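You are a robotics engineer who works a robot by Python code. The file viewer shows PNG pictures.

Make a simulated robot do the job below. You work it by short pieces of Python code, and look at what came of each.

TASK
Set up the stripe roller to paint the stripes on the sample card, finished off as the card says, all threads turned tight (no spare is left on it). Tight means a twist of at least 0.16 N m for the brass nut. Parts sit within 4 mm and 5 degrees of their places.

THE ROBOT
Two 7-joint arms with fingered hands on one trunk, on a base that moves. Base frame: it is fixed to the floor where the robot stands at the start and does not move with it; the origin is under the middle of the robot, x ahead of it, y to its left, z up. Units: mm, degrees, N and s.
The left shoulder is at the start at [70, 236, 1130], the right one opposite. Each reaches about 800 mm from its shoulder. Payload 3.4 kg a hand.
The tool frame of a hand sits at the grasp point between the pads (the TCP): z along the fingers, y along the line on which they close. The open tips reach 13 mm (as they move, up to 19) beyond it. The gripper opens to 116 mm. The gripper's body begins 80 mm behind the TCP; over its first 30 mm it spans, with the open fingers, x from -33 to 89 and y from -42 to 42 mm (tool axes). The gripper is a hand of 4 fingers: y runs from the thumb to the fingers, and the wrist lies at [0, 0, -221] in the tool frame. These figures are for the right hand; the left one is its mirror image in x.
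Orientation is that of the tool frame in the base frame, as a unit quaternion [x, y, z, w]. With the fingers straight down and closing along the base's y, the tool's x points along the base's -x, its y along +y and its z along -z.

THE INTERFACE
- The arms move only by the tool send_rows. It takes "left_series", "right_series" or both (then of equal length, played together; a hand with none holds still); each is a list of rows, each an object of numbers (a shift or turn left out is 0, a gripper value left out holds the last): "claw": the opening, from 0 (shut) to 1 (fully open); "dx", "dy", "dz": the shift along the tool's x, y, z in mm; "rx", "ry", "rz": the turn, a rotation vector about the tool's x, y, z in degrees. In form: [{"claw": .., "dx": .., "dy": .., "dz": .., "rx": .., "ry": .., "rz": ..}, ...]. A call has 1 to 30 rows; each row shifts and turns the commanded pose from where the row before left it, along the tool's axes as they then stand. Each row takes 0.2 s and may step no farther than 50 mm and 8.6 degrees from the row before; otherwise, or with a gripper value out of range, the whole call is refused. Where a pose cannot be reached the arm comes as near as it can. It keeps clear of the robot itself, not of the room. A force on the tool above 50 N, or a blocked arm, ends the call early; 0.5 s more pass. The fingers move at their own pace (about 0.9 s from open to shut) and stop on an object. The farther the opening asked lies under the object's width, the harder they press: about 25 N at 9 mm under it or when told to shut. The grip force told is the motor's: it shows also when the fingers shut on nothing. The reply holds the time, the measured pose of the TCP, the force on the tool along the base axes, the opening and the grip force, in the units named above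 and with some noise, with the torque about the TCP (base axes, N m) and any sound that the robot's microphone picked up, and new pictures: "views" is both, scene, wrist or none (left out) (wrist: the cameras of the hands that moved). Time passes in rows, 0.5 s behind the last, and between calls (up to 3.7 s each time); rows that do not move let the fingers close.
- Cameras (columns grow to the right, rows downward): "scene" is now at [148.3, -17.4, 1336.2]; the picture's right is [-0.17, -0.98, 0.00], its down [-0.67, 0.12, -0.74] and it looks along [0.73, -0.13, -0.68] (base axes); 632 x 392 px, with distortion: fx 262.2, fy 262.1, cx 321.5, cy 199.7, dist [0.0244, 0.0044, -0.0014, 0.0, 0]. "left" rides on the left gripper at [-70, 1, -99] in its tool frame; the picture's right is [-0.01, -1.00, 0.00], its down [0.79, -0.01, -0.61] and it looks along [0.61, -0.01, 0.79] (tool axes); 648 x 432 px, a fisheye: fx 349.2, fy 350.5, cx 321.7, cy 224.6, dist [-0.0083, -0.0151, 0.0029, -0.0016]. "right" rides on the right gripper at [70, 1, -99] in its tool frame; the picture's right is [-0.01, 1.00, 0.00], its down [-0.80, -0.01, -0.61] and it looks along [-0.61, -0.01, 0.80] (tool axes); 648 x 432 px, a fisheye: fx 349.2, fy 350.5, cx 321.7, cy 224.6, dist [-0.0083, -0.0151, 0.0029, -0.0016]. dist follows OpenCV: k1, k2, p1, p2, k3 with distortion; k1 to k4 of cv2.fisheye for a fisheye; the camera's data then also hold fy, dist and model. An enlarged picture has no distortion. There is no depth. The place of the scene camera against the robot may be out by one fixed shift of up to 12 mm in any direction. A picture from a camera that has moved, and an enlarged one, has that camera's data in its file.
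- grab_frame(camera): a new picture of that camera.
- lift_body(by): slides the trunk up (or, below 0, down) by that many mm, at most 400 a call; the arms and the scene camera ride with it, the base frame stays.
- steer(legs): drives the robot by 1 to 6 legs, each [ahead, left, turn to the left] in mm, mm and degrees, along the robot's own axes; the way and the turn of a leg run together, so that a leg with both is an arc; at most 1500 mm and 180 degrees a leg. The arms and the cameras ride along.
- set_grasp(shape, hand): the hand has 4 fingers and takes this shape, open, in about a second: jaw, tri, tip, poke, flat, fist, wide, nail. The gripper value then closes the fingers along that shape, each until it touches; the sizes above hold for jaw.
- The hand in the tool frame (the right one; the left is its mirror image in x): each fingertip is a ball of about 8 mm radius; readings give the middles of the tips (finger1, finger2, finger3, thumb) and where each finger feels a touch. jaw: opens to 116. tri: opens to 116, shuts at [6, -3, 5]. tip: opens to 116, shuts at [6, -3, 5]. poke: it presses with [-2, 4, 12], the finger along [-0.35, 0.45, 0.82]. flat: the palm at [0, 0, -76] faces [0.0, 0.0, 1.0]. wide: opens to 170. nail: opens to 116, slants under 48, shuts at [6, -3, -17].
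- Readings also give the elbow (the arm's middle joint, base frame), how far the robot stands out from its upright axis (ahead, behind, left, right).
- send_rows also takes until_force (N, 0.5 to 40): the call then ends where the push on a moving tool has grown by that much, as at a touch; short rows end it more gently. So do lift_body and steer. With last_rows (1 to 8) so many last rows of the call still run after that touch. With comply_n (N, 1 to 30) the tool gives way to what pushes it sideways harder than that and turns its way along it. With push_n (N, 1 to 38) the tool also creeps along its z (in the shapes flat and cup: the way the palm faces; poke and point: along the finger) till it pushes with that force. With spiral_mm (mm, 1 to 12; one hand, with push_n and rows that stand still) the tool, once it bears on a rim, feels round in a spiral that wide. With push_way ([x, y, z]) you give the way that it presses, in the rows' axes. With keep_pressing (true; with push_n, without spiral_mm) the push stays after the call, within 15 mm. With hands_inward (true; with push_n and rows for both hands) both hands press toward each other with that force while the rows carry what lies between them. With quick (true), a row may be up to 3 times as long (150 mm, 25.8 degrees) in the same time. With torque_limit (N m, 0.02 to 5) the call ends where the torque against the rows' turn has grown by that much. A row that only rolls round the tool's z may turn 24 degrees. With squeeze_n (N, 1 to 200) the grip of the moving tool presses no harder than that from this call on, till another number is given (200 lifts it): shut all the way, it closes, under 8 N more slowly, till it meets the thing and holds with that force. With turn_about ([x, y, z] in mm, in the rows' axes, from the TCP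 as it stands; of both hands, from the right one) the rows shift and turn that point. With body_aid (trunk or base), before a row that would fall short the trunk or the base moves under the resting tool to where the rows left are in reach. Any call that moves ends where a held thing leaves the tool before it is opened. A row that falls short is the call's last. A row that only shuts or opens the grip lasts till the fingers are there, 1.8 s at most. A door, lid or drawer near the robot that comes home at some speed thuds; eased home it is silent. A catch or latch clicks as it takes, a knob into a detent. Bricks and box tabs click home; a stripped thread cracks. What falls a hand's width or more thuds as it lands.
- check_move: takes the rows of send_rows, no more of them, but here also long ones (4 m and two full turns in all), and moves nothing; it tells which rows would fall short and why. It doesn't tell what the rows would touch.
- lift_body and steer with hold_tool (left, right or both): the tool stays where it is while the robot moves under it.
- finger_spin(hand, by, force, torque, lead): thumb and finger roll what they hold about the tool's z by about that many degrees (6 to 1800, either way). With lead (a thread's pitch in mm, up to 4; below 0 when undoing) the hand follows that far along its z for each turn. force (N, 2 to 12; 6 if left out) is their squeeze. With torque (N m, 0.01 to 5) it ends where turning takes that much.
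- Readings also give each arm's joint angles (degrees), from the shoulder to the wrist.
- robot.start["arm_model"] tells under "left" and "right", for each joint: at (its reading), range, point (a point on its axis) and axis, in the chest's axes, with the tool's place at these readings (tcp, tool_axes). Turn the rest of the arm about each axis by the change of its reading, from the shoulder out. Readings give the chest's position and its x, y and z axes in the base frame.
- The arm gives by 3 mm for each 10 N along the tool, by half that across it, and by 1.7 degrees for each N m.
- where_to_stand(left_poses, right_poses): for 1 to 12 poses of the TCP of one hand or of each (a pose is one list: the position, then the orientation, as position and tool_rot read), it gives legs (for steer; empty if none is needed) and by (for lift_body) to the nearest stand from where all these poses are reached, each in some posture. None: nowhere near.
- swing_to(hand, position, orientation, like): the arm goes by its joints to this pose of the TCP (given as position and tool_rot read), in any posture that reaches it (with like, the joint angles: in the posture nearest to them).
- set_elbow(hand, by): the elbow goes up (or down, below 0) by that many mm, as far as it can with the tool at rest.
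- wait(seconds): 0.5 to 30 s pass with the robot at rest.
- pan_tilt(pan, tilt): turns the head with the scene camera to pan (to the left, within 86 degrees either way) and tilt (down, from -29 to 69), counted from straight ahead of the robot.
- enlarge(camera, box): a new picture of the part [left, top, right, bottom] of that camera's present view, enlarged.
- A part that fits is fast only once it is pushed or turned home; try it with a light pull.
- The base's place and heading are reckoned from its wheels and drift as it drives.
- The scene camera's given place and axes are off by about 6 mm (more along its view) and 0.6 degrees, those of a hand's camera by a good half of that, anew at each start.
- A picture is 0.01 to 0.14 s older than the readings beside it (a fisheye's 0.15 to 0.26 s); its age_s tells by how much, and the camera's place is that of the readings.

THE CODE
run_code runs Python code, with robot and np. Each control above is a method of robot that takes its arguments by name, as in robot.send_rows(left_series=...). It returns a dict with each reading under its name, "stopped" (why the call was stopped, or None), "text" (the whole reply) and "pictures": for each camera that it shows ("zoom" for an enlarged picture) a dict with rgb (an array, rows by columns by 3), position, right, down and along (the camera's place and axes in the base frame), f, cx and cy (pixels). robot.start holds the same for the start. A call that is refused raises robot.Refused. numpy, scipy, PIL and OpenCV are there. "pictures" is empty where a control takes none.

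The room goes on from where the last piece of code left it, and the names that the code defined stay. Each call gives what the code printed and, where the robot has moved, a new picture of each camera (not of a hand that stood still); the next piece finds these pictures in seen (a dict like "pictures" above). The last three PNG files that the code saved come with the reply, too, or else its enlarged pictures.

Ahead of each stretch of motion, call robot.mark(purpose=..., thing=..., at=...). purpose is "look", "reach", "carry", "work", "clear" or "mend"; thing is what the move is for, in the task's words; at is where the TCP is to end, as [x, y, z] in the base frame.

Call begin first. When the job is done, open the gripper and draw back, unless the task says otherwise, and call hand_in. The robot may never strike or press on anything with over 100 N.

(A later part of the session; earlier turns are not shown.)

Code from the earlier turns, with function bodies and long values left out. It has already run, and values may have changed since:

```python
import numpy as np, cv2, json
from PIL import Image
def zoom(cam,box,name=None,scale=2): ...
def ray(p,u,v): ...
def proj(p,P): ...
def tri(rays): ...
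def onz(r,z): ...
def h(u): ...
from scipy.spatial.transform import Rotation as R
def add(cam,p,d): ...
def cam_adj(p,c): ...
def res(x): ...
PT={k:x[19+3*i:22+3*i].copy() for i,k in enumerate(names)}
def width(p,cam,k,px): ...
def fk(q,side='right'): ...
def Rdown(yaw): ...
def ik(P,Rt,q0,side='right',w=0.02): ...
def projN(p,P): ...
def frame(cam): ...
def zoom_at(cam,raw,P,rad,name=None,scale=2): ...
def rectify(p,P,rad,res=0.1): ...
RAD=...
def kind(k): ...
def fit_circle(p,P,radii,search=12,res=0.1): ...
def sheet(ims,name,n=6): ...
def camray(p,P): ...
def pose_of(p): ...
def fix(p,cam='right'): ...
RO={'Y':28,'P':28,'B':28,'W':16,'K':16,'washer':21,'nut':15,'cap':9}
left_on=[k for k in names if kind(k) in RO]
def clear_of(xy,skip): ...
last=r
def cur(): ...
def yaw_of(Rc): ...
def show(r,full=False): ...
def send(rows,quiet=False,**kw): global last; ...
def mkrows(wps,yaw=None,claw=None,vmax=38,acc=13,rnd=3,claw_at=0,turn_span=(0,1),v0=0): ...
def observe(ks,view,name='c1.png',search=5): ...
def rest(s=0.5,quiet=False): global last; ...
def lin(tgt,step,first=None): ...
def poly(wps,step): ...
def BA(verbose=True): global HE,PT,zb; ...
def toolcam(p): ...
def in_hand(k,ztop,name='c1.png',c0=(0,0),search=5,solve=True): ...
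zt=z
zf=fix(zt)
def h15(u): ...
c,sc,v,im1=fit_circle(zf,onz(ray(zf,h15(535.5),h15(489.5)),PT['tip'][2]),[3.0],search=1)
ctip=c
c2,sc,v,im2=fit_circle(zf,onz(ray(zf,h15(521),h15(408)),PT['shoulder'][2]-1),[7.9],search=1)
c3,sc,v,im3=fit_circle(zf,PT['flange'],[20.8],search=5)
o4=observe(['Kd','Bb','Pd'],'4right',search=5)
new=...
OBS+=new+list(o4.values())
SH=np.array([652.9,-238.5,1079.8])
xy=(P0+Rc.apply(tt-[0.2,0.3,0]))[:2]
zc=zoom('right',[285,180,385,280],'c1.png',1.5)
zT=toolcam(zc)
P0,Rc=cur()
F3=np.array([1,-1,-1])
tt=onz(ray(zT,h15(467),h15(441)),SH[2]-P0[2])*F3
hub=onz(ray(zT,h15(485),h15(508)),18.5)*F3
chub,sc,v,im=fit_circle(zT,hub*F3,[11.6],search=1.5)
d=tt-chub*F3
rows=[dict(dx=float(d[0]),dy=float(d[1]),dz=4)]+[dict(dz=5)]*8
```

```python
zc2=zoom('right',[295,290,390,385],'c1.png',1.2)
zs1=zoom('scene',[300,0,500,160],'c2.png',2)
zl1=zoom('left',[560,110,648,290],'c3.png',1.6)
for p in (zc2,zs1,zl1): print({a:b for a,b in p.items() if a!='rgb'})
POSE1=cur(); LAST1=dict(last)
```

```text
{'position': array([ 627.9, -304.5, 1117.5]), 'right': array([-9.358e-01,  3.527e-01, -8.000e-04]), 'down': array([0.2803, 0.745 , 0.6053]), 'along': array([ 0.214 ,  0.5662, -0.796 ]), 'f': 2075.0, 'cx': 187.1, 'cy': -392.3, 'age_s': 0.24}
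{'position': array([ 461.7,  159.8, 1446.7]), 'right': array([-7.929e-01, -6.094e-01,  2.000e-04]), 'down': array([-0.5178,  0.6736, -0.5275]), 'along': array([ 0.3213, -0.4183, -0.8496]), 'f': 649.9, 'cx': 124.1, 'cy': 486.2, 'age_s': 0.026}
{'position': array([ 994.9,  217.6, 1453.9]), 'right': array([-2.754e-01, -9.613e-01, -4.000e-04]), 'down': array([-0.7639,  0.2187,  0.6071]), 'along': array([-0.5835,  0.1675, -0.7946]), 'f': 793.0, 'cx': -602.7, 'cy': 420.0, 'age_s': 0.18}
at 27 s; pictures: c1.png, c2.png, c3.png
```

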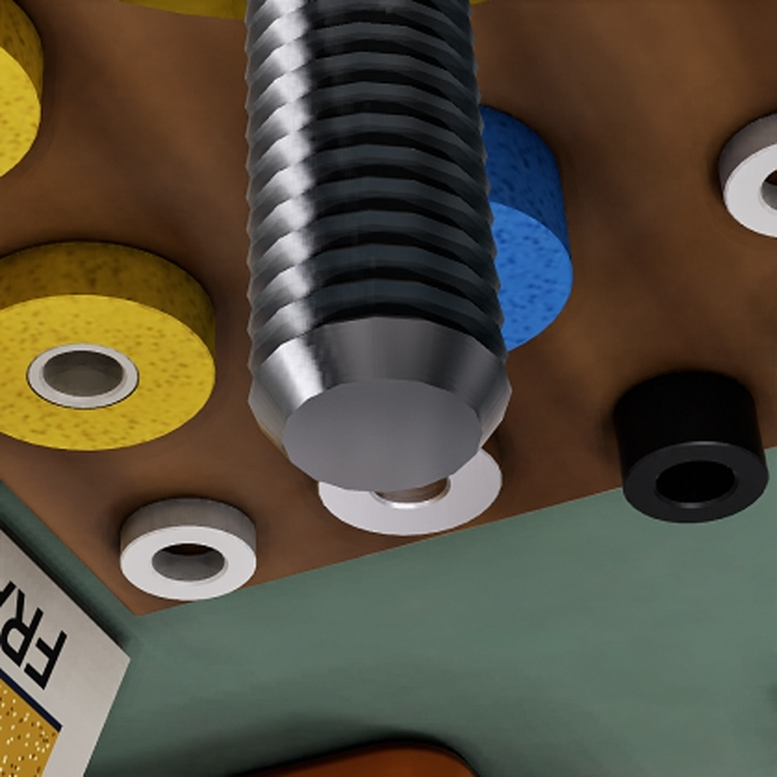

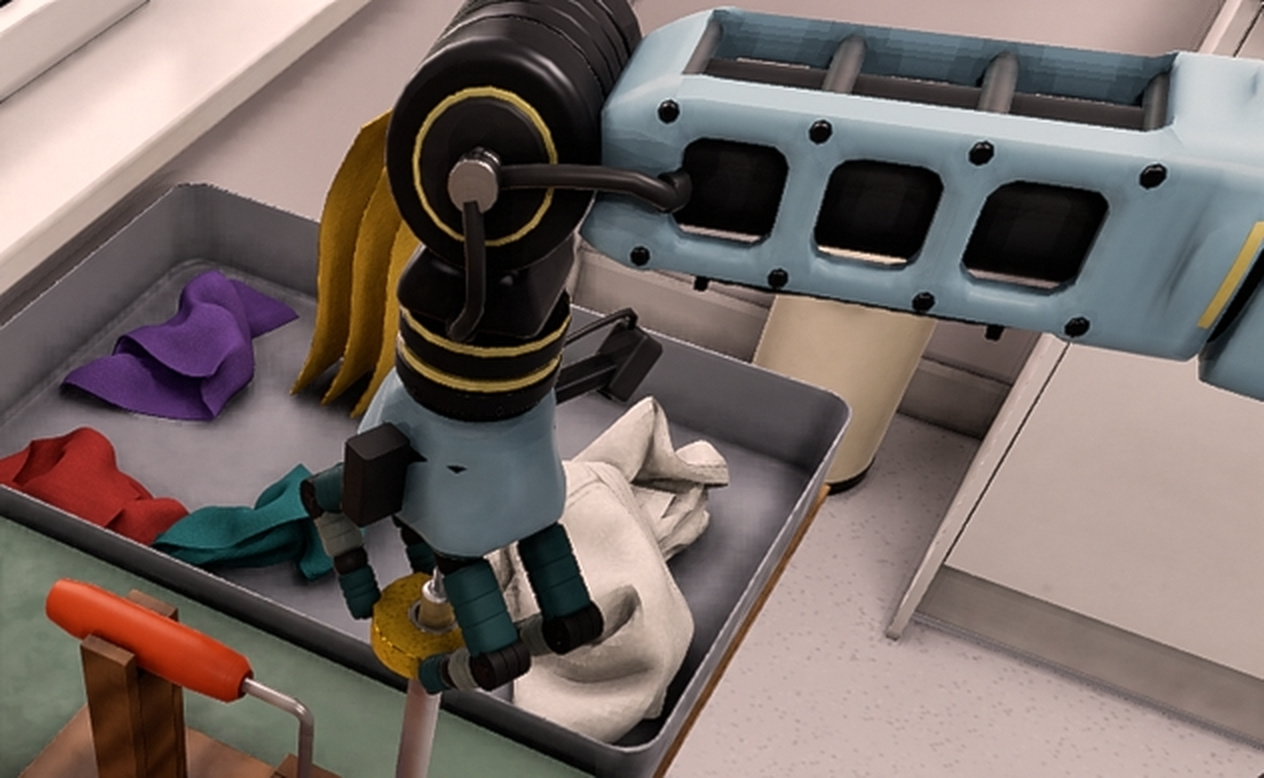

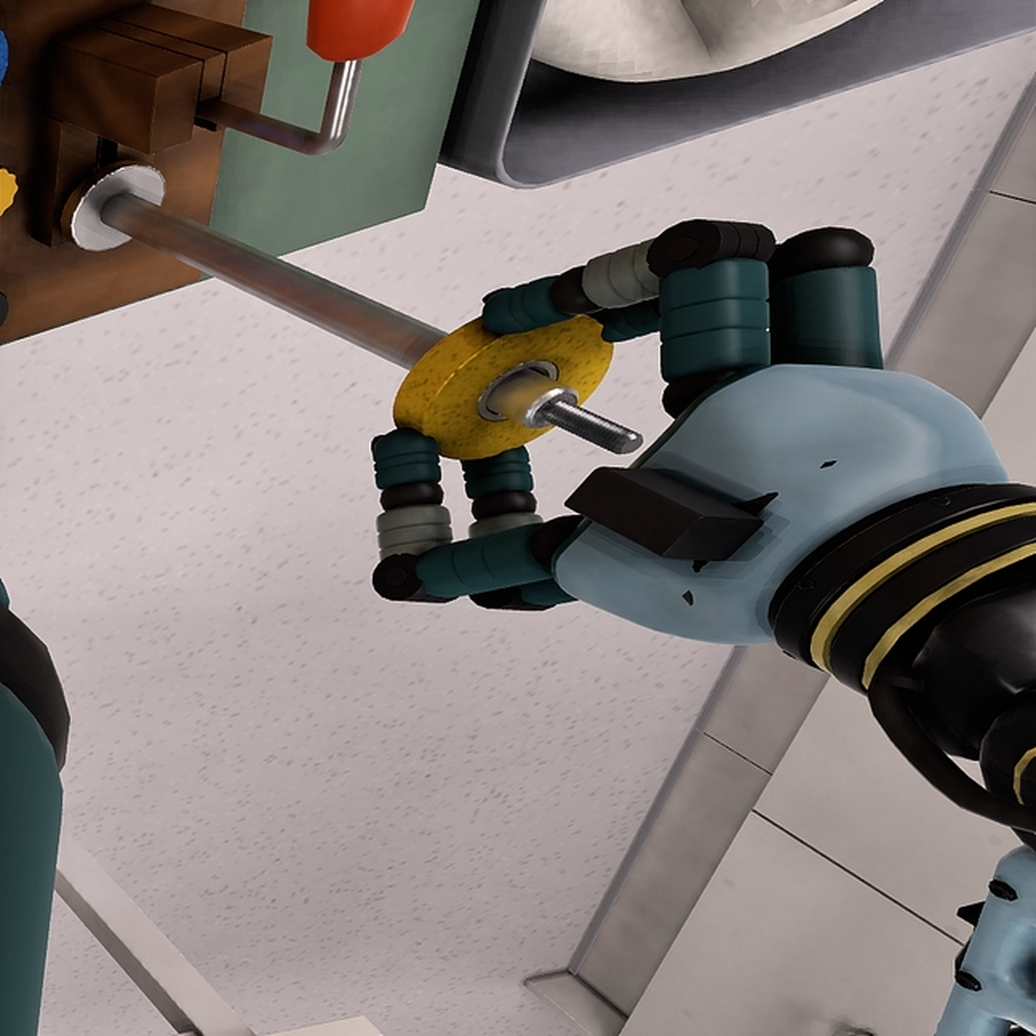

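```python
def hs(u,s): return (u+.5)/s-.5
P0,Rc=POSE1; S1=fix(zs1,'scene'); L1=fix(zl1,'left')
for n,a,b in [('box top -y',(345,441),(705,517)),('box top +y',(365,461),(666,557)),('box bot +y',(362,527),(566,504)),('box bot -y',(343,505),(600,466)),('hub',(432,616),(520,392))]:
    P,e=tri([ray(S1,hs(a[0],2),hs(a[1],2)),ray(L1,hs(b[0],1.6),hs(b[1],1.6))]); print(n,Rc.inv().apply(P-P0).round(1),np.round(e,1))
W_=P0+Rc.apply([0,0,-221]); print('wrist px',(projN(S1,W_)+.5)*2,'depth',(W_-S1['position'])@S1['along'])
zT=toolcam(zc2); tt=onz(ray(zT,hs(382,1.2),hs(435,1.2)),SH[2]-P0[2])*F3; print('tip tool',tt,P0+Rc.apply(tt),'dia',np.linalg.norm(onz(ray(zT,hs(282,1.2),hs(431,1.2)),SH[2]-P0[2])-onz(ray(zT,hs(482,1.2),hs(431,1.2)),SH[2]-P0[2])))
# overlay a wrist model
im=cv2.resize(zs1['rgb'],None,fx=2,fy=2,interpolation=cv2.INTER_CUBIC)
el=np.array(LAST1['right_elbow']); fa=(W_-el)/np.linalg.norm(W_-el); ax=np.cross(fa,Rc.apply([0,0,1])); ax/=np.linalg.norm(ax)
def circ(c,n,r_):
    n=n/np.linalg.norm(n); a=np.cross(n,[0.3,0.5,0.81]); a/=np.linalg.norm(a); b=np.cross(n,a); th=np.linspace(0,2*np.pi,50)
    return c+r_*(np.cos(th)[:,None]*a+np.sin(th)[:,None]*b)
for c,n,r_ in [(W_+ax*35,ax,32),(W_-ax*35,ax,32),(P0+Rc.apply([0,0,-150]),np.array([0,0,1.]),30),(W_-fa*100,fa,35),(W_-fa*200,fa,35)]:
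    cv2.polylines(im,[((projN(S1,circ(c,n,r_))+.5)*2).round().astype(np.int32)],True,(0,255,0),1)
Image.fromarray(im).save('c1.png')
zl2=zoom('left',[520,20,620,140],'c2.png',1.6); zr2=zoom('right',[80,40,340,230],'c3.png',1.6)
```

```text
box top -y [ -55.7   -8.5 -125.4] [1. 1.]
box top +y [ -56.1    4.9 -125.6] [1.2 1.2]
box bot +y [-54.9   4.8 -95. ] [0.5 0.5]
box bot -y [-54.7  -8.6 -95.3] [0.1 0.1]
hub [ -4.5  -2.  -20.8] [1.5 1.5]
wrist px [527.85044639 125.89792621] depth 408.08801269073876
tip tool [  6.9985231    0.33911178 -62.        ] [ 650.67779685 -246.87052967 1079.81906473] dia 5.331154511470458
at 27 s; pictures: c1.png, c2.png, c3.png
```

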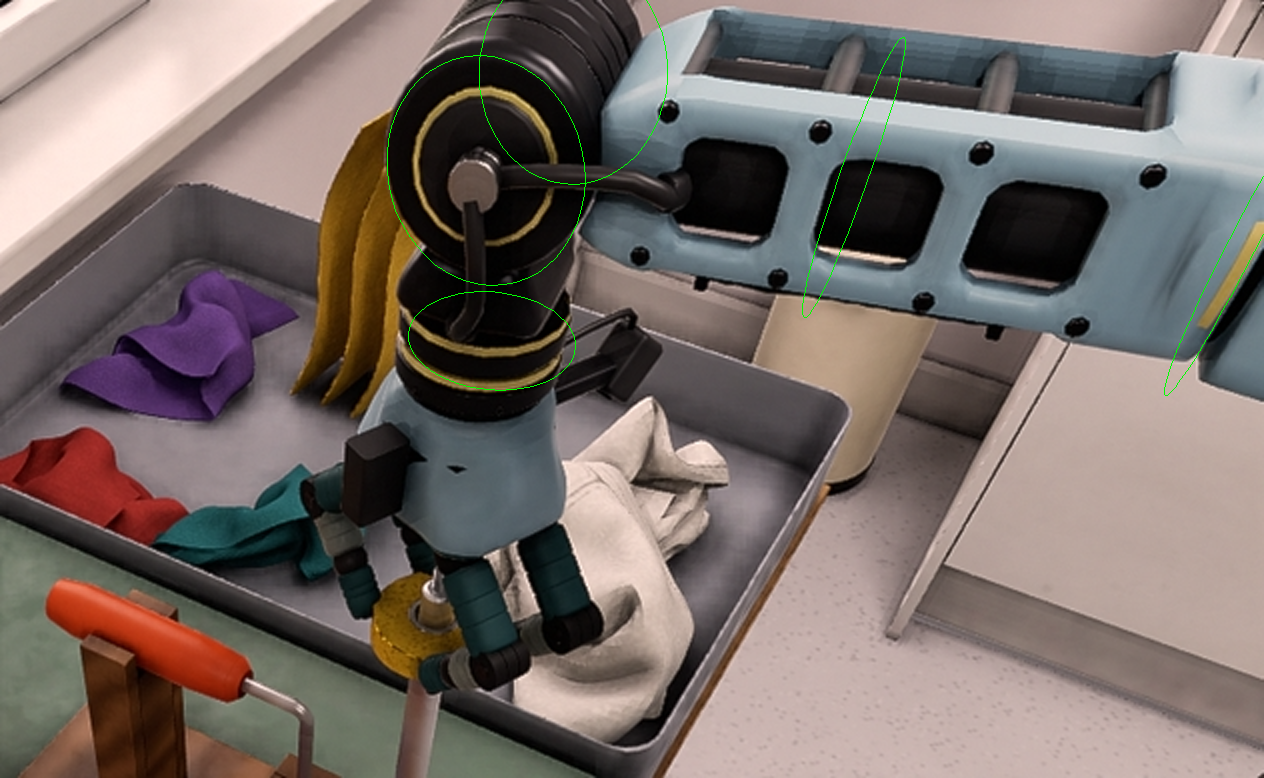

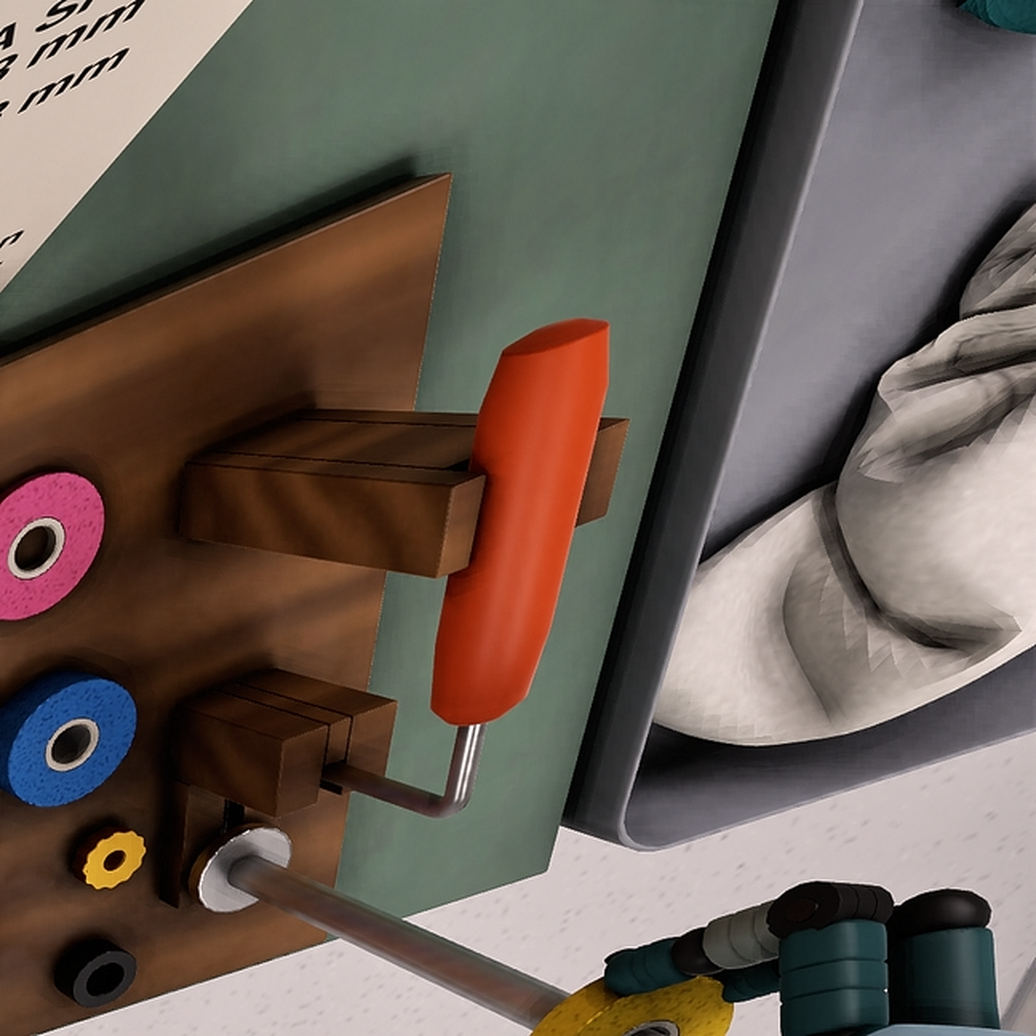

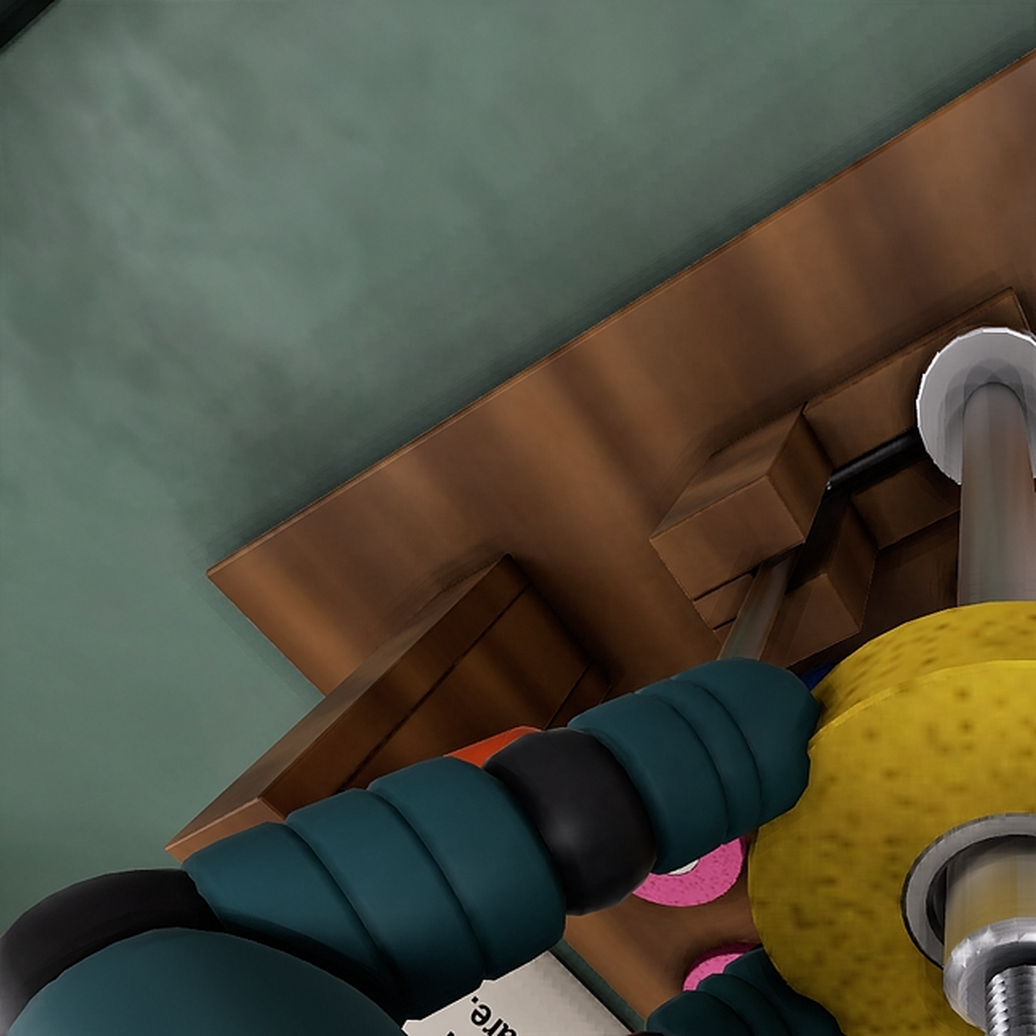

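```python
L2=fix(zl2,'left')
def lp(u,v,z): return onz(ray(L2,hs(u,1.6),hs(v,1.6)),z)
def height(base,u,v):
    o_,d_=ray(L2,hs(u,1.6),hs(v,1.6)); t=((base[:2]-o_[:2])@d_[:2])/(d_[:2]@d_[:2]); return (o_+t*d_).round(1)
for n,b,t in [('post far',(186,463),(452,487)),('post near',(178,537),(437,577)),('post far -y',(310,410),(628,420)),('mid far',(175,708),(287,738)),('low near',(160,900),(180,908))]:
    B_=lp(*b,801); print(n,B_.round(1),height(B_,*t))
print('flange',lp(245,869,828.3).round(1),'nut',lp(115,859,815).round(1),PT['nut'])
for n,uv in [('mid near +y',(275,817)),('mid far -y',(396,699))]: print(n,[lp(*uv,z).round(0).tolist() for z in (865,875)])
for n,uv in [('handle far',(555,335)),('handle near',(470,722)),('bend',(450,808))]: print(n,[lp(*uv,z).round(0).tolist() for z in (930,945)])
S1=fix(zs1,'scene')
for n,a,b in [('handle near',(243,684),(470,722)),('bend',(300,713),(450,806)),('post top near',(117,665),(437,577))]:
    print(n,tri([ray(S1,hs(a[0],2),hs(a[1],2)),ray(L2,hs(b[0],1.6),hs(b[1],1.6))]))
for rows in ([dict(rz=20,dx=5,dz=-10)],[dict(rz=20,dz=-10)],[dict(rz=20,rx=0.1,dz=-10)]):
    print(robot.check_move(right_series=rows)['text'][:200])
print(last['right_elbow'])
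```

```text
post far [ 839.8 -195.9  801. ] [ 839.8 -195.9  943. ]
post near [ 811.  -197.7  801. ] [ 811.7 -198.   944.5]
post far -y [ 845.4 -242.9  801. ] [ 845.6 -242.9  947. ]
mid far [ 735.1 -209.4  801. ] [ 737.2 -210.7  874.3]
low near [ 636.6 -218.9  801. ] [ 637.4 -219.6  816.1]
flange [ 656.3 -238.6  828.3] nut [ 673.  -184.2  815. ] [ 670.18841766 -184.30929126  815.08711009]
mid near +y [[698.0, -220.0, 865.0], [703.0, -213.0, 875.0]]
mid far -y [[737.0, -259.0, 865.0], [742.0, -251.0, 875.0]]
handle far [[874.0, -226.0, 930.0], [877.0, -213.0, 945.0]]
handle near [[748.0, -237.0, 930.0], [755.0, -224.0, 945.0]]
bend [[714.0, -240.0, 930.0], [722.0, -227.0, 945.0]]
handle near (array([ 754.25679222, -225.4731797 ,  943.46816066]), [0.05968820689286061, 0.05968820689278795])
bend (array([ 720.29573105, -230.21286456,  939.99525587]), [0.34211510695739145, 0.3421151069576643])
post top near (array([ 813.09803238, -193.77192145,  948.15586148]), [0.9412319805649162, 0.94123198056486])
every row is in reach
right fingertips at the last pose, as now bent (base frame): [[618.0, -242.0, 1043.0], [643.0, -214.0, 1043.0], [684.0, -249.0, 1043.0], [659.0, -277.0, 1043.0]]
every row is in reach
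right fingertips at the last pose, as now bent (base frame): [[620.0, -237.0, 1043.0], [645.0, -209.0, 1043.0], [686.0, -244.0, 1043.0], [661.0, -272.0, 1043.0]]
every row is in reach
right fingertips at the last pose, as now bent (base frame): [[620.0, -237.0, 1043.0], [645.0, -209.0, 1043.0], [686.0, -244.0, 1043.0], [661.0, -272.0, 1043.0]]
[349.0, -280.9, 1261.9]
at 27 s; pictures: scene
```

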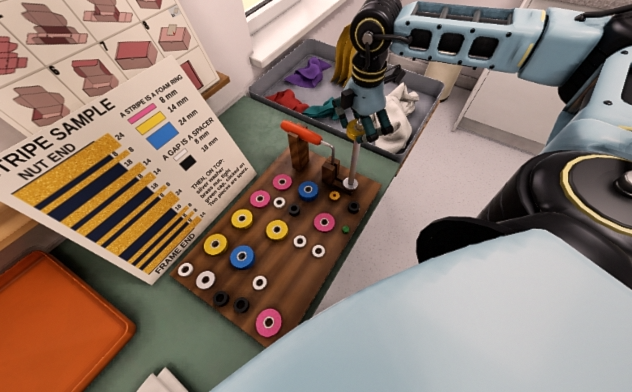

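```python
SH=np.array([652.0,-240.2,1078.5])
def seg(a,b,ra,rb,n): return [np.r_[np.array(a)+(np.array(b)-np.array(a))*t,ra+(rb-ra)*t] for t in np.linspace(0,1,n)]
def hand_spheres(yt,zt):
    S=[]
    for sx in(-19,19):
        for sy in(-1,1):
            tip=[sx,sy*yt,zt]; dip=[sx,sy*(yt+11.6),zt-11.1]; pip=[sx,sy*(72-(29-yt)*0.7),-43]; mcp=[sx,sy*27,-80]
            S+=seg(tip,dip,8,9.5,4)+seg(dip,pip,9.5,12,6)[1:]+seg(pip,mcp,12,12,6)[1:]
    nf=len(S)
    for z in(-88,-100,-112):
        for x in(-21,0,21):
            for y in(-30,-10,10,30): S.append(np.array([x,y,z,12.]))
    for z in(-100,-110,-120): S.append(np.array([-46,0,z,11.]))
    for z in(-92,-112):
        for y in(-14,0,14):
            for x in (60,77): S.append(np.array([x,y,z,12.]))
    for z in(-140,-160,-180): S.append(np.array([0,0,z,33.]))
    return np.array(S),nf
def d_cyl(P,c,r_,z0,z1):
    dr=np.linalg.norm(P[:,:2]-c[:2],axis=1)-r_; dz=np.maximum(z0-P[:,2],P[:,2]-z1)
    return np.hypot(np.maximum(dr,0),np.maximum(dz,0))+np.minimum(np.maximum(dr,dz),0)
def d_box(P,lo,hi):
    q=np.maximum(np.array(lo)-P,P-np.array(hi)); return np.linalg.norm(np.maximum(q,0),axis=1)+np.minimum(q.max(1),0)
def d_seg(P,a,b,r_):
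    a=np.array(a,float);b=np.array(b,float); t=np.clip((P-a)@(b-a)/((b-a)@(b-a)),0,1); return np.linalg.norm(P-a-t[:,None]*(b-a),axis=1)-r_
HT={'W':8,'P':8,'Y':14,'B':24,'K':18,'washer':8,'nut':14,'cap':16}
def clearance(Pt,Rt,yt,zt,on,stack,elbow=None,sweep=0):
    S,nf=hand_spheres(yt,zt); P=Rt.apply(S[:,:3])+Pt; rr=S[:,3]
    if elbow is not None:
        W_=Pt+Rt.apply([0,0,-221]); fa=(W_-elbow)/np.linalg.norm(W_-elbow); ax=np.cross(fa,Rt.apply([0,0,1])); ax/=np.linalg.norm(ax)
        ex=np.array(seg(W_-ax*22,W_+ax*22,36,36,3)+seg(W_,elbow,38,44,12)); P=np.vstack([P,ex[:,:3]]); rr=np.r_[rr,ex[:,3]]
    if sweep: P=np.vstack([P+[0,0,dz] for dz in np.arange(0,sweep+1,10)]); rr=np.tile(rr,len(np.arange(0,sweep+1,10)))
    D={k:(d_cyl(P,PT[k],RO[kind(k)],790,801+HT[kind(k)])-rr).min() for k in on}
    D['shaft']=(d_cyl(P,SH,8,800,1079)-rr).min(); D['stack']=(d_cyl(P,SH,28,822,828+stack)-rr).min()
    D['post']=(d_box(P,[808,-246,800],[842,-196,946])-rr).min(); D['mid']=(d_box(P,[700,-253,800],[738,-210,875])-rr).min(); D['low']=(d_box(P,[634,-258,800],[700,-217,817])-rr).min()
    D['handle']=min((d_seg(P,[752,-226,941],[875,-216,941],14)-rr).min(),(d_seg(P,[718,-230,870],[718,-230,941],4)-rr).min(),(d_seg(P,[752,-226,941],[718,-230,941],4)-rr).min())
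    xc=919-(P[:,1]+117)*0.088+(P[:,2]-786)*0.15; D['card']=np.where((P[:,2]<1160)&(P[:,1]>-150),xc-P[:,0]-rr,99).min()
    k=min(D,key=D.get); return D[k],k
PRE={'Y':(33,-10),'P':(33,-10),'B':(33,-10),'W':(21,-16),'K':(21,-16),'washer':(27,-14),'nut':(16,-17),'cap':(16,-17)}
def scan(k,on,stack,yaws=range(-20,300,10),sweep=40):
    yt,zt=PRE[kind(k)]; on=[j for j in on if j!=k]; z=801+9.3+zt+{'B':5,'K':2}.get(kind(k),0)
    return {y:clearance(np.r_[PT[k][:2],z],Rdown(y),yt,zt,on,stack,sweep=sweep) for y in yaws}
print(' '*7+' '.join('%3d'%y for y in range(-20,300,10)))
for k in left_on:
    s=scan(k,left_on,100); print('%-7s'%k+' '.join('%3d'%np.floor(v[0]) for v in s.values()))
```

```text
-20 -10   0  10  20  30  40  50  60  70  80  90 100 110 120 130 140 150 160 170 180 190 200 210 220 230 240 250 260 270 280 290
Ba      16  19  17  17  19  16  12  11   7   4   3   5   8   6   4   4   6  10  16  19  17  17  19  16  12  11   7   4   3   5   8   6
Bb     -19 -20 -28 -19 -10   0  -6   0  -8 -12 -13 -23 -23 -23 -23 -20 -18 -27 -19 -20 -28 -19 -10   0  -6   0   1  -7   2   7   6   7
Ka      -5  -1   2   3   5   3   3   0  -5  -8  -9  -7  -4  -1  -4  -6  -9  -8  -5  -1   2   3   5   3   3   0  -5  -8  -9  -7  -4  -1
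Kb      -5  -1   4   8   7   6   5   0  -5  -8  -9  -7  -4  -1  -4  -6  -9  -8  -5  -1   4   8   7   6   5   0  -5  -8  -9  -7  -4  -1
Kc      -9  -9  -6  -6  -9  -9  -9  -5  -1   0   2   5   6   2   0  -1  -6  -9  -9  -9  -6  -6  -9  -9  -9  -5  -1   0   2   5   6   2
Kd      -2  -5 -14 -24 -35 -34 -22 -33 -36 -25 -15  -8 -19 -28 -33 -34 -32 -29 -20  -9 -14 -24 -35 -34 -22 -33 -36 -25 -15  -6  -1  -8
Pa      20  27  33  27  20  16  15  10   3  -2  -3   0   3  -2  -3  -1   5  13  20  27  33  27  20  16  15  10   3  -2  -3   0   3  -2
Pb      -4  -3  -1   0  -3  -4  -3   0   1  -2  -5  -5  -3  -4  -2  -3  -5  -5  -4  -3  -1   0  -3  -4  -3   0   1  -2  -5  -5  -3  -4
Pc     -21 -24 -11 -23 -22 -14  -4  -4 -11 -16 -28 -27 -28 -18 -15 -11  -4 -13 -21 -24 -11 -23 -22 -14  -4   5   2  -5  -6  -6  -2  -5
Pd      11   8   8  10  12   9   4   4   6  -1  -5  -3   1   1  -3  -5  -2   5  11   8   8  10  12   9   4   4   6  -1  -5  -3   1   1
Wa       3   7   6   5   5   4  -4 -11 -16 -19 -20 -18 -18 -20 -19 -16 -11 -14 -19 -21 -21 -21 -21 -19 -14 -11 -16 -19 -20 -18 -18 -20
Wb      -5  -4  -1  -2  -4  -5  -8  -8  -8  -7  -6  -8  -8  -8  -4   4  -1  -4  -5  -4  -1  -2  -4  -5  -8  -8  -8  -7  -6  -8  -8  -8
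Wc       3   8   9   9   9   7   4   0  -2  -3  -2  -1   1  -1  -2  -3  -3   0   3   8   9   9   9   7   4   0  -2  -3  -2  -1   1  -1
Wd       5   9   9   9  10   7   4   1   0   0   2   5   7   4   1   0   0   2   5   9   9   9  10   7   4   1   0   0   2   5   7   4
We      -7  -6  -3   0   5   3  -3  -7  -9  -8  -7  -5  -4  -7  -8  -9  -7  -7  -7  -6  -3   0   5   3  -3  -7  -9  -8  -7  -5  -4  -7
Ya       4   5   8   5   4   5   9   2  -4  -8  -9  -8  -8  -9  -9  -8  -3   4   0  -3  -3  -3  -3   0   4   2  -4  -8  -9  -8  -8  -9
Yb       0   1   3   5   1   0   1   3   4   0  -1   0   0  -1   0   4   5   1   0   1   3   5   1   0   1   3   4   0  -1   0   0  -1
Yc      -2  -1   2   1  -2  -2   3  10   6   3   2   4   9   5   3   2   5   0  -2  -1   2   1  -2  -2   3  10   6   3   2   4   9   5
cap     -1   1   1   3   3   1   1  -1  -2  -2   0   1   4   5   2   0  -1  -2  -1   1   1   3   3   1   1  -1  -2  -2   0   1   4   5
nut    -23 -29 -40 -31 -23 -31 -23 -31 -37 -38 -34 -35 -25 -14 -20 -28 -37 -33 -23 -29 -40 -31 -23 -31 -23 -19 -28 -27 -25 -19 -11 -14
washer   2  -1  -1   1   4   6   1  -4  -5  -4  -1  -2  -5  -5  -4   0  -1  -1   2  -1  -1   1   4   6   1  -4  -5  -4  -1  -2  -5  -5
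at 27 s; pictures: none, as the robot has not moved
```

```python
import itertools,functools
YAWS=list(range(-10,301,5))
def table(k):
    yt,zt=PRE[kind(k)]; z=801+9.3+zt+{'B':5,'K':2}.get(kind(k),0); T={}
    S,nf=hand_spheres(yt,zt); rr=S[:,3]
    for j in left_on:
        if j==k: continue
        T[j]=np.array([(d_cyl(Rdown(y).apply(S[:,:3])+np.r_[PT[k][:2],z],PT[j],RO[kind(j)],790,801+HT[kind(j)])-rr).min() for y in YAWS])
    T['fix']=np.array([clearance(np.r_[PT[k][:2],z],Rdown(y),yt,zt,[],200,sweep=120 if k in('Bb','Pc') else 30)[0] for y in YAWS])
    return T
TAB={k:table(k) for k in left_on if k not in('Kd','nut')}
seq=list('WPWPKBWPKYWYKPWB')+['washer']
Ya=np.array(YAWS)
@functools.lru_cache(None)
def best(i,rem):
    if i==len(seq): return 0,()
    out=(1e9,())
    for k in rem:
        if kind(k)!=seq[i] or k=='Kd': continue
        c=np.min([TAB[k]['fix']]+[TAB[k][j] for j in rem if j!=k],0)
        pref=40 if i<13 else 240
        cost=np.maximum(10-c,0)**2+np.abs(Ya-pref)*0.08
        a=cost.argmin(); sub=best(i+1,tuple(j for j in rem if j!=k))
        if cost[a]+sub[0]<out[0]: out=(cost[a]+sub[0],((k,int(Ya[a]),round(float(c[a]),1)),)+sub[1])
    return out
print(best(0,tuple(left_on)))
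```

```text
(np.float64(83.80150379912762), (('Wc', 25, 9.6), ('Pa', 40, 15.7), ('Wd', 40, 9.5), ('Pb', 55, 3.6), ('Kb', 10, 9.0), ('Bb', 265, 8.3), ('Wb', 10, 12.6), ('Pd', 45, 10.6), ('Ka', 85, 9.9), ('Ya', 40, 9.9), ('Wa', 25, 9.5), ('Yc', 50, 10.6), ('Kc', 15, 9.9), ('Pc', 295, 10.2), ('We', 240, 54.1), ('Ba', 240, 19.6), ('washer', 240, 40.8)))
at 27 s; pictures: none, as the robot has not moved
```

```python
TURN=np.abs(Ya[:,None]-Ya[None,:])*0.12
@functools.lru_cache(None)
def best2(i,rem):
    # cost to go for each yaw that the hand comes with
    if i==len(seq): return np.abs(Ya-255)*0.12,[()]*len(Ya)
    bc=np.full(len(Ya),1e9); bp=[()]*len(Ya)
    for k in rem:
        if kind(k)!=seq[i] or k=='Kd': continue
        c=np.min([TAB[k]['fix']]+[TAB[k][j] for j in rem if j!=k],0)
        sc_,sp=best2(i+1,tuple(j for j in rem if j!=k))
        tot=TURN+(np.maximum(9-c,0)**2+sc_+np.where((Ya<10)|(Ya>275),10,0))[None,:]; a=tot.argmin(1)
        for m in range(len(Ya)):
            if tot[m,a[m]]<bc[m]: bc[m]=tot[m,a[m]]; bp[m]=((k,int(Ya[a[m]]),round(float(c[a[m]]),1)),)+sp[a[m]]
    return bc,bp
bc,bp=best2(0,tuple(left_on)); m=YAWS.index(70); print(bc[m],bp[m])
```

```text
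75.7123516442519 (('Wa', 25, 6.1), ('Pa', 40, 15.7), ('Wc', 175, 10.8), ('Pd', 190, 10.9), ('Kb', 190, 9.0), ('Bb', 265, 8.3), ('Wd', 255, 23.9), ('Pc', 255, 7.4), ('Ka', 255, 8.0), ('Yc', 230, 10.6), ('Wb', 185, 15.6), ('Yb', 185, 5.7), ('Kc', 185, 13.9), ('Pb', 220, 10.3), ('We', 220, 46.0), ('Ba', 225, 15.2), ('washer', 255, 9.3))
at 27 s; pictures: none, as the robot has not moved
```

```python
@functools.lru_cache(None)
def best3(i,rem):
    if i==len(seq): return np.abs(Ya-255)*0.12,[()]*len(Ya)
    bc=np.full(len(Ya),1e9); bp=[()]*len(Ya)
    for k in rem:
        if kind(k)!=seq[i] or k=='Kd' or (k=='Bb' and i<10): continue
        c=np.min([TAB[k]['fix']]+[TAB[k][j] for j in rem if j!=k],0)
        sc_,sp=best3(i+1,tuple(j for j in rem if j!=k))
        tot=TURN+(np.maximum(9-c,0)**2+sc_+np.where((Ya<10)|(Ya>275),10,0)+np.where((Ya>110)&(i<13),100,0))[None,:]; a=tot.argmin(1)
        for m in range(len(Ya)):
            if tot[m,a[m]]<bc[m]: bc[m]=tot[m,a[m]]; bp[m]=((k,int(Ya[a[m]]),round(float(c[a[m]]),1)),)+sp[a[m]]
    return bc,bp
bc,bp=best3(0,tuple(left_on)); print(bc[m],bp[m])
PLAN=list(bp[m])
```

```text
127.4800804890259 (('Wc', 30, 7.9), ('Pa', 35, 15.9), ('Wd', 40, 9.5), ('Pb', 55, 3.6), ('Kb', 20, 7.8), ('Ba', 20, 19.2), ('Wb', 20, 24.2), ('Pd', 20, 12.6), ('Ka', 20, 10.2), ('Ya', 40, 9.9), ('Wa', 25, 9.5), ('Yb', 30, 27.5), ('Kc', 95, 7.5), ('Pc', 240, 2.2), ('We', 260, 10.1), ('Bb', 265, 8.3), ('washer', 255, 36.7))
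at 27 s; pictures: none, as the robot has not moved
```

```python
CMD=[np.array([652.35,-240.15,1018.45]),R.from_rotvec([-0.002,0.0015,0])*Rdown(69.7)]
print(CMD[1].apply([0,0,1]))
ZB=800.0; SHC=np.array([651.8,-239.4]); ZTIP=1077.0; ZSH=ZTIP-28
def cur(): return CMD[0].copy(),CMD[1]
NOISE=[]
def send(rows,quiet=False,**kw):
    global last
    last=robot.send_rows(right_series=rows,**kw)
    P,Rc=cur(); ta=np.array(kw.get('turn_about',[0,0,0]),float); path=[(P,Rc)]
    for w in rows:
        Q=P+Rc.apply(ta+[w.get('dx',0),w.get('dy',0),w.get('dz',0)]); Rc=Rc*R.from_rotvec(np.radians([w.get('rx',0),w.get('ry',0),w.get('rz',0)])); P=Q-Rc.apply(ta); path.append((P,Rc))
    m=np.array(last['right_position'])
    if last['stopped']:
        bestd=1e9
        for (a,Ra),(b,Rb_) in zip(path[:-1],path[1:]):
            t=np.clip((m-a)@(b-a)/max((b-a)@(b-a),1e-9),0,1); d=np.linalg.norm(a+t*(b-a)-m)
            if d<bestd: bestd=d; P=a+t*(b-a); Rc=Ra*R.from_rotvec((Ra.inv()*Rb_).as_rotvec()*t)
    CMD[0],CMD[1]=P,Rc; NOISE.append(m-P)
    if not quiet: brief(last)
    return last
def brief(r):
    Rm=R.from_quat(r['right_tool_rot'])
    print('t',r['clock'],'cmd',CMD[0].round(1),round(yaw_of(CMD[1]),1),'meas-cmd',(np.array(r['right_position'])-CMD[0]).round(1),np.degrees((Rm*CMD[1].inv()).as_rotvec()).round(1),'F',r.get('right_mean force',r['right_wrist_force']),'open',r['right_opening'],'grip',r['right_grasp_force'],'| STOP '+r['stopped'][:70] if r['stopped'] else '')
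    known={'stopped','text','pictures','clock','trunk travel left (down, up)','robot x, y, heading','stands out','chest position','chest axes','head pan, tilt'}
    ex={k:v for k,v in r.items() if k not in known and not k.startswith(('left_','right_','right joints','stopped in'))}
    if ex: print('   ',ex)
def hand(r=None):
    r=r or last; print('   tips',r['right_fingertips'],'touch',r.get('right_touch'),'q',np.round(r['right_joint angles']).tolist(),'elbow',r['right_elbow'])
robot.mark(purpose='clear',thing='yellow foam ring',at=[652,-240,1018])
send([dict(claw=56/116),{},{}]); hand(); print([l for l in last['text'].split('\n') if 'sound' in l or 'thud' in l])
zl=zoom('left',[530,90,640,200],'c1.png',1.3)
```

```text
[-0.0015     -0.002      -0.99999688]
t 28.4 cmd [ 652.4 -240.2 1018.4] 69.7 meas-cmd [ 1.5 -0.3 -0.9] [-0.1  0.  -0.1] F [-0.34, -0.1, 0.2] open 56.1 grip 0.1 
    {'heard': 'thud'}
   tips [[19.1, 35.1, -7.5], [-19.8, 34.6, -9.1], [-18.2, -35.1, -9.5], [18.5, -34.8, -9.4]] touch None q [86.0, 82.0, -90.0, 113.0, -92.0, 87.0, 34.0] elbow [349.0, -280.9, 1261.9]
['heard: thud']
at 28 s; pictures: scene, right, c1.png
```

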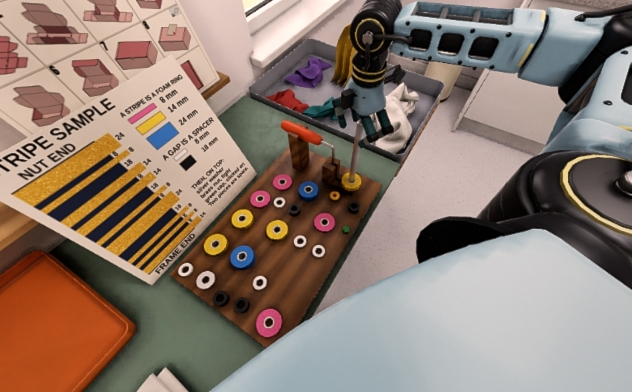

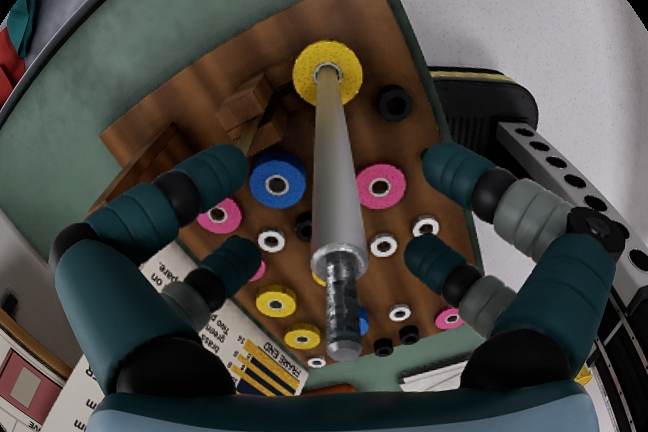

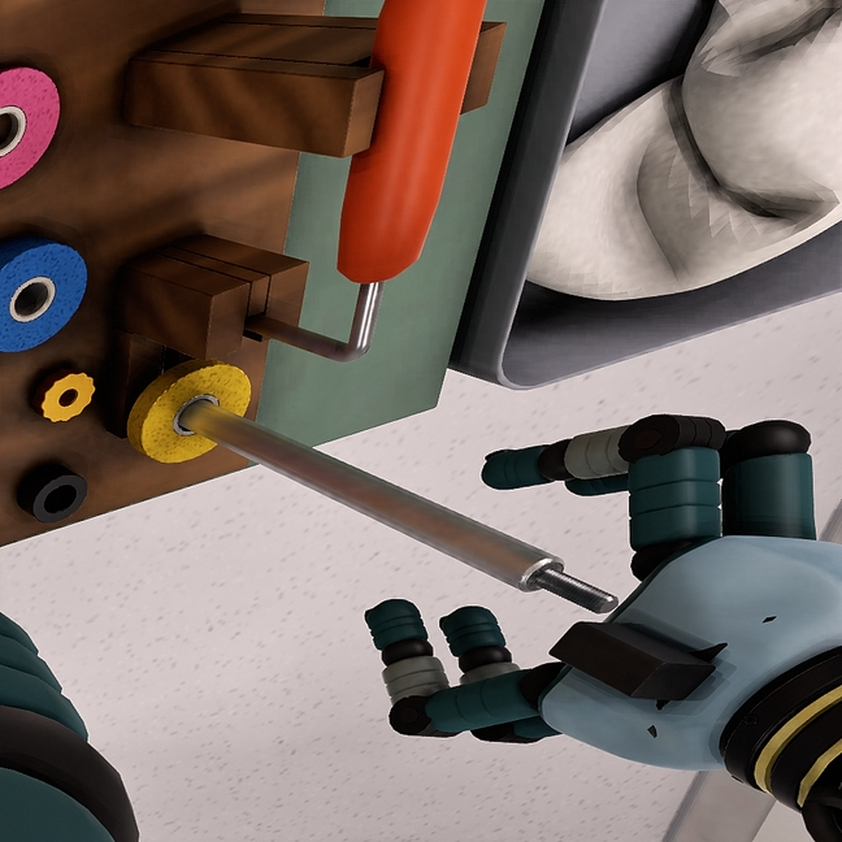

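```python
zc3=zoom('right',[280,225,400,375],'c2.png',1.3); zT=toolcam(zc3)
print({a:b for a,b in zc3.items() if a in('f','cx','cy')})
def tool_of(Pw): P,Rc=cur(); return Rc.inv().apply(np.array(Pw)-P)
def world_of(t): P,Rc=cur(); return P+Rc.apply(t)
raw=toolcam(frame('right')); t0=tool_of([SHC[0],SHC[1],ZB+27.5+14])*F3
z=toolcam(zoom_at('right',raw,t0,35)); c,sc,v,im=fit_circle(z,t0,[28],search=5); print('ring on flange',world_of(c*F3).round(1),sc,v)
PC={k:np.r_[PT[k][:2]-[0.8,0.5],ZB+HT[kind(k)]] for k in left_on}
def look(k,search=5,name='c1.png',pred=None):
    raw=toolcam(frame('right')); t0=tool_of(PC[k] if pred is None else pred)*F3; rad=RAD[kind(k)]
    z=toolcam(zoom_at('right',raw,t0,max(rad)+search+3)); c,sc,v,im=fit_circle(z,t0,rad,search=search)
    Pw=world_of(c*F3); print('look',k,Pw.round(1),'d',(Pw-PC[k]).round(1)[:2],'scale',round(sc,3),'score',round(float(v),2))
    if name: Image.fromarray(np.hstack([cv2.resize(im,(330,330)),cv2.resize(z['rgb'],(330,330),interpolation=cv2.INTER_AREA)])).save(name)
    return Pw,sc,v
def path_clear(rows,yt,zt,on,stack,skip=()):
    P,Rc=cur(); out=[]
    for w in rows:
        for f in (0.5,0.5):
            P=P+Rc.apply(np.array([w.get('dx',0),w.get('dy',0),w.get('dz',0)])*f); Rc=Rc*R.from_rotvec(np.radians([w.get('rx',0),w.get('ry',0),w.get('rz',0)])*f)
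            d,k=clearance(P,Rc,yt,zt,on,stack); out.append((round(float(d),1),k,P.round(0).tolist()))
    return min(out)
k='Wc'; P0,Rc=cur(); tg=np.r_[PC[k][:2],830]
away=Rc.apply([-1,0,0])
rows=mkrows([P0+away*70+[0,0,8],[tg[0],tg[1]-15,905],tg],yaw=30,claw=28/116,claw_at=0.35,turn_span=(0.2,0.9))+[{},{}]
print(len(rows),path_clear(rows,35,-9,left_on,14))
```

```text
{'f': 1389.3, 'cx': 243.2, 'cy': -2.1}
ring on flange [ 650.2 -240.1  841.5] 0.997 1.064246828257412
14 (7.1, 'shaft', [673.0, -141.0, 996.0])
at 28 s; pictures: c2.png
```

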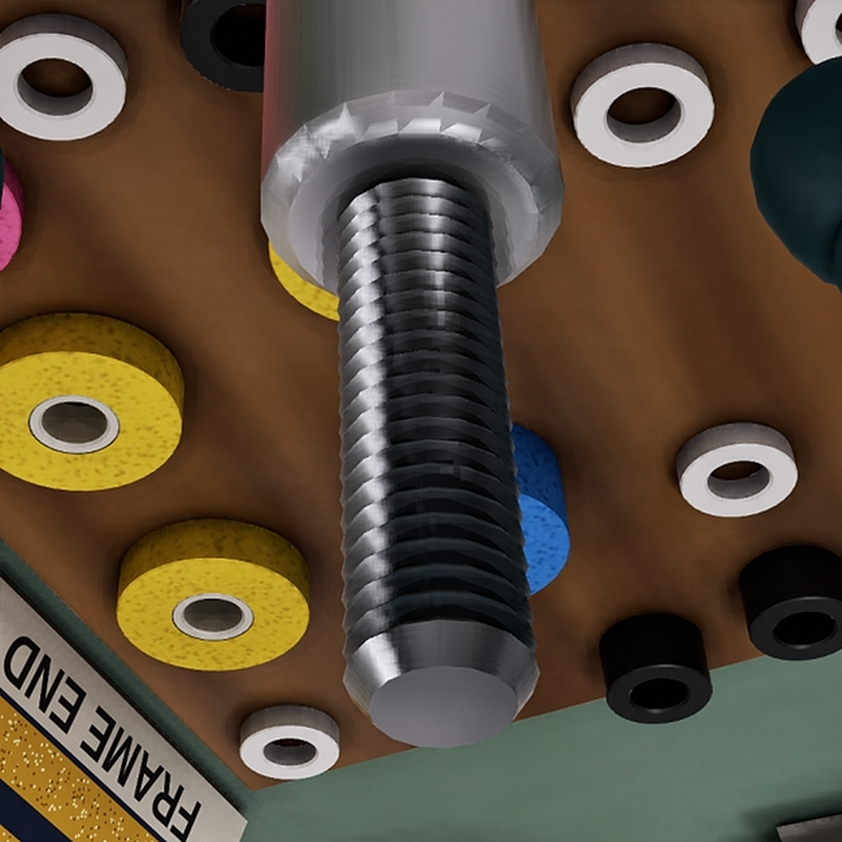

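```python
def by_size(zT,a,b,dia,s):
    (o_,d1),(_,d2)=ray(zT,hs(a[0],s),hs(a[1],s)),ray(zT,hs(b[0],s),hs(b[1],s)); m=(d1+d2)/np.linalg.norm(d1+d2)
    return (o_+m*dia/np.linalg.norm(d1-d2))*F3
for n,a,b,dia in [('shaft',(261,200),(565,200),16),('stud',(343,680),(539,680),8),('tip',(370,706),(516,706),6)]:
    t=by_size(zT,a,b,dia,1.3); print(n,t.round(2),world_of(t).round(2))
rows=mkrows([P0+away*105+[0,0,10],[tg[0],tg[1]-10,900],tg],yaw=30,claw=28/116,claw_at=0.35,turn_span=(0.2,0.9))+[{},{}]
print(len(rows),path_clear(rows,35,-9,left_on,14))
robot.mark(purpose='reach',thing='white 8 mm spacer',at=[float(tg[0]),float(tg[1]),793])
send(rows); hand(); Pw,sc,v=look(k)
```

```text
shaft [ -0.23   1.26 -30.8 ] [ 651.29 -239.44 1049.25]
stud [ -0.61   1.16 -58.4 ] [ 651.56 -239.06 1076.85]
tip [ -1.88   1.27 -58.79] [ 651.9  -237.83 1077.24]
14 (15.9, 'shaft', [654.0, -237.0, 1019.0])
t 32.0 cmd [661.  -19.4 830. ] 30.0 meas-cmd [-0.6 -1.1  0.9] [ 0.1 -0.1  0.6] F [0.07, 0.36, -0.04] open 28.1 grip 0.1 
   tips [[19.4, 21.7, -16.8], [-19.2, 21.8, -17.1], [-20.1, -21.4, -17.0], [19.1, -20.9, -16.9]] touch None q [69.0, 48.0, -108.0, 114.0, -119.0, 67.0, 117.0] elbow [489.6, -237.5, 1185.9]
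look Wc [662.2 -19.5 808. ] d [ 1.2 -0.2] scale 1.009 score 1.02
at 32 s; pictures: scene, right, c1.png
```

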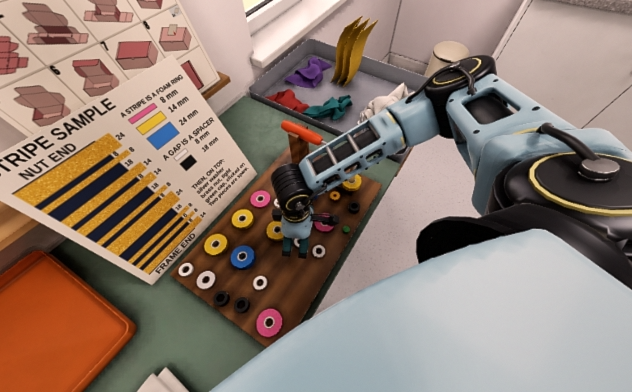

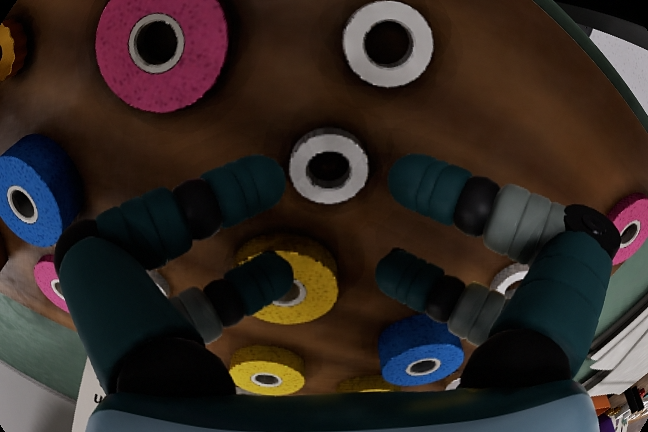

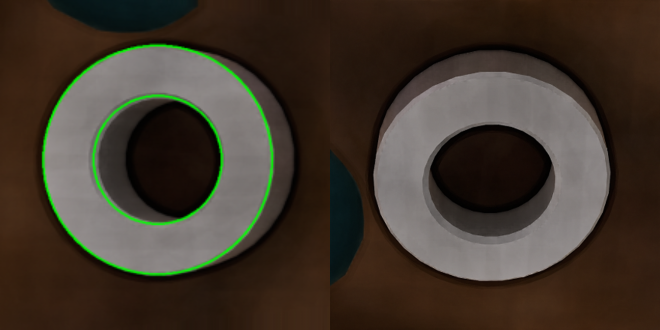

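```python
SHC=np.array([651.3,-239.4]); ZSH=1050.0
send(poly([[Pw[0],Pw[1],815],[Pw[0],Pw[1],786]],5),until_force=3); hand()
send([dict(claw=0),{},{}],squeeze_n=7); hand()
ztop=CMD[0][2]-(ZB+8); ih=in_hand(k,ztop,'c1.png')
```

```text
t 34.7 cmd [662.2 -19.5 792.7] 30.0 meas-cmd [ 0.5 -1.6  0. ] [ 0.1 -0.1  0.6] F [-0.1, 1.0, 0.1] open 28.1 grip 0.0 | STOP stopped in row 10 (right hand): the force on the tool changed by as mu
   tips [[19.4, 21.7, -16.8], [-19.2, 21.8, -17.1], [-18.5, -21.6, -17.9], [19.1, -20.9, -16.9]] touch None q [64.0, 45.0, -108.0, 108.0, -122.0, 63.0, 117.0] elbow [493.4, -226.5, 1164.6]
t 36.1 cmd [662.2 -19.5 792.7] 30.0 meas-cmd [-0.  -1.5 -0.8] [ 0.1 -0.1  0.6] F [-0.22, 0.03, 0.36] open 6.5 grip 6.9 
   tips [[18.6, 10.2, -19.7], [-18.7, 10.5, -18.5], [-18.5, -10.0, -18.5], [19.2, -10.3, -18.8]] touch [[14.1, 7.6, -16.4], [-14.9, 6.5, -16.9], [-13.7, -7.4, -15.9], [14.6, -7.7, -16.6]] q [64.0, 45.0, -108.0, 108.0, -122.0, 63.0, 117.0] elbow [492.0, -227.2, 1163.4]
in hand Wc [ -1.25   0.95 -15.3 ] scale 0.976 by size [ -3.9    1.12 -12.02] score 0.74
at 36 s; pictures: scene, right, c1.png
```

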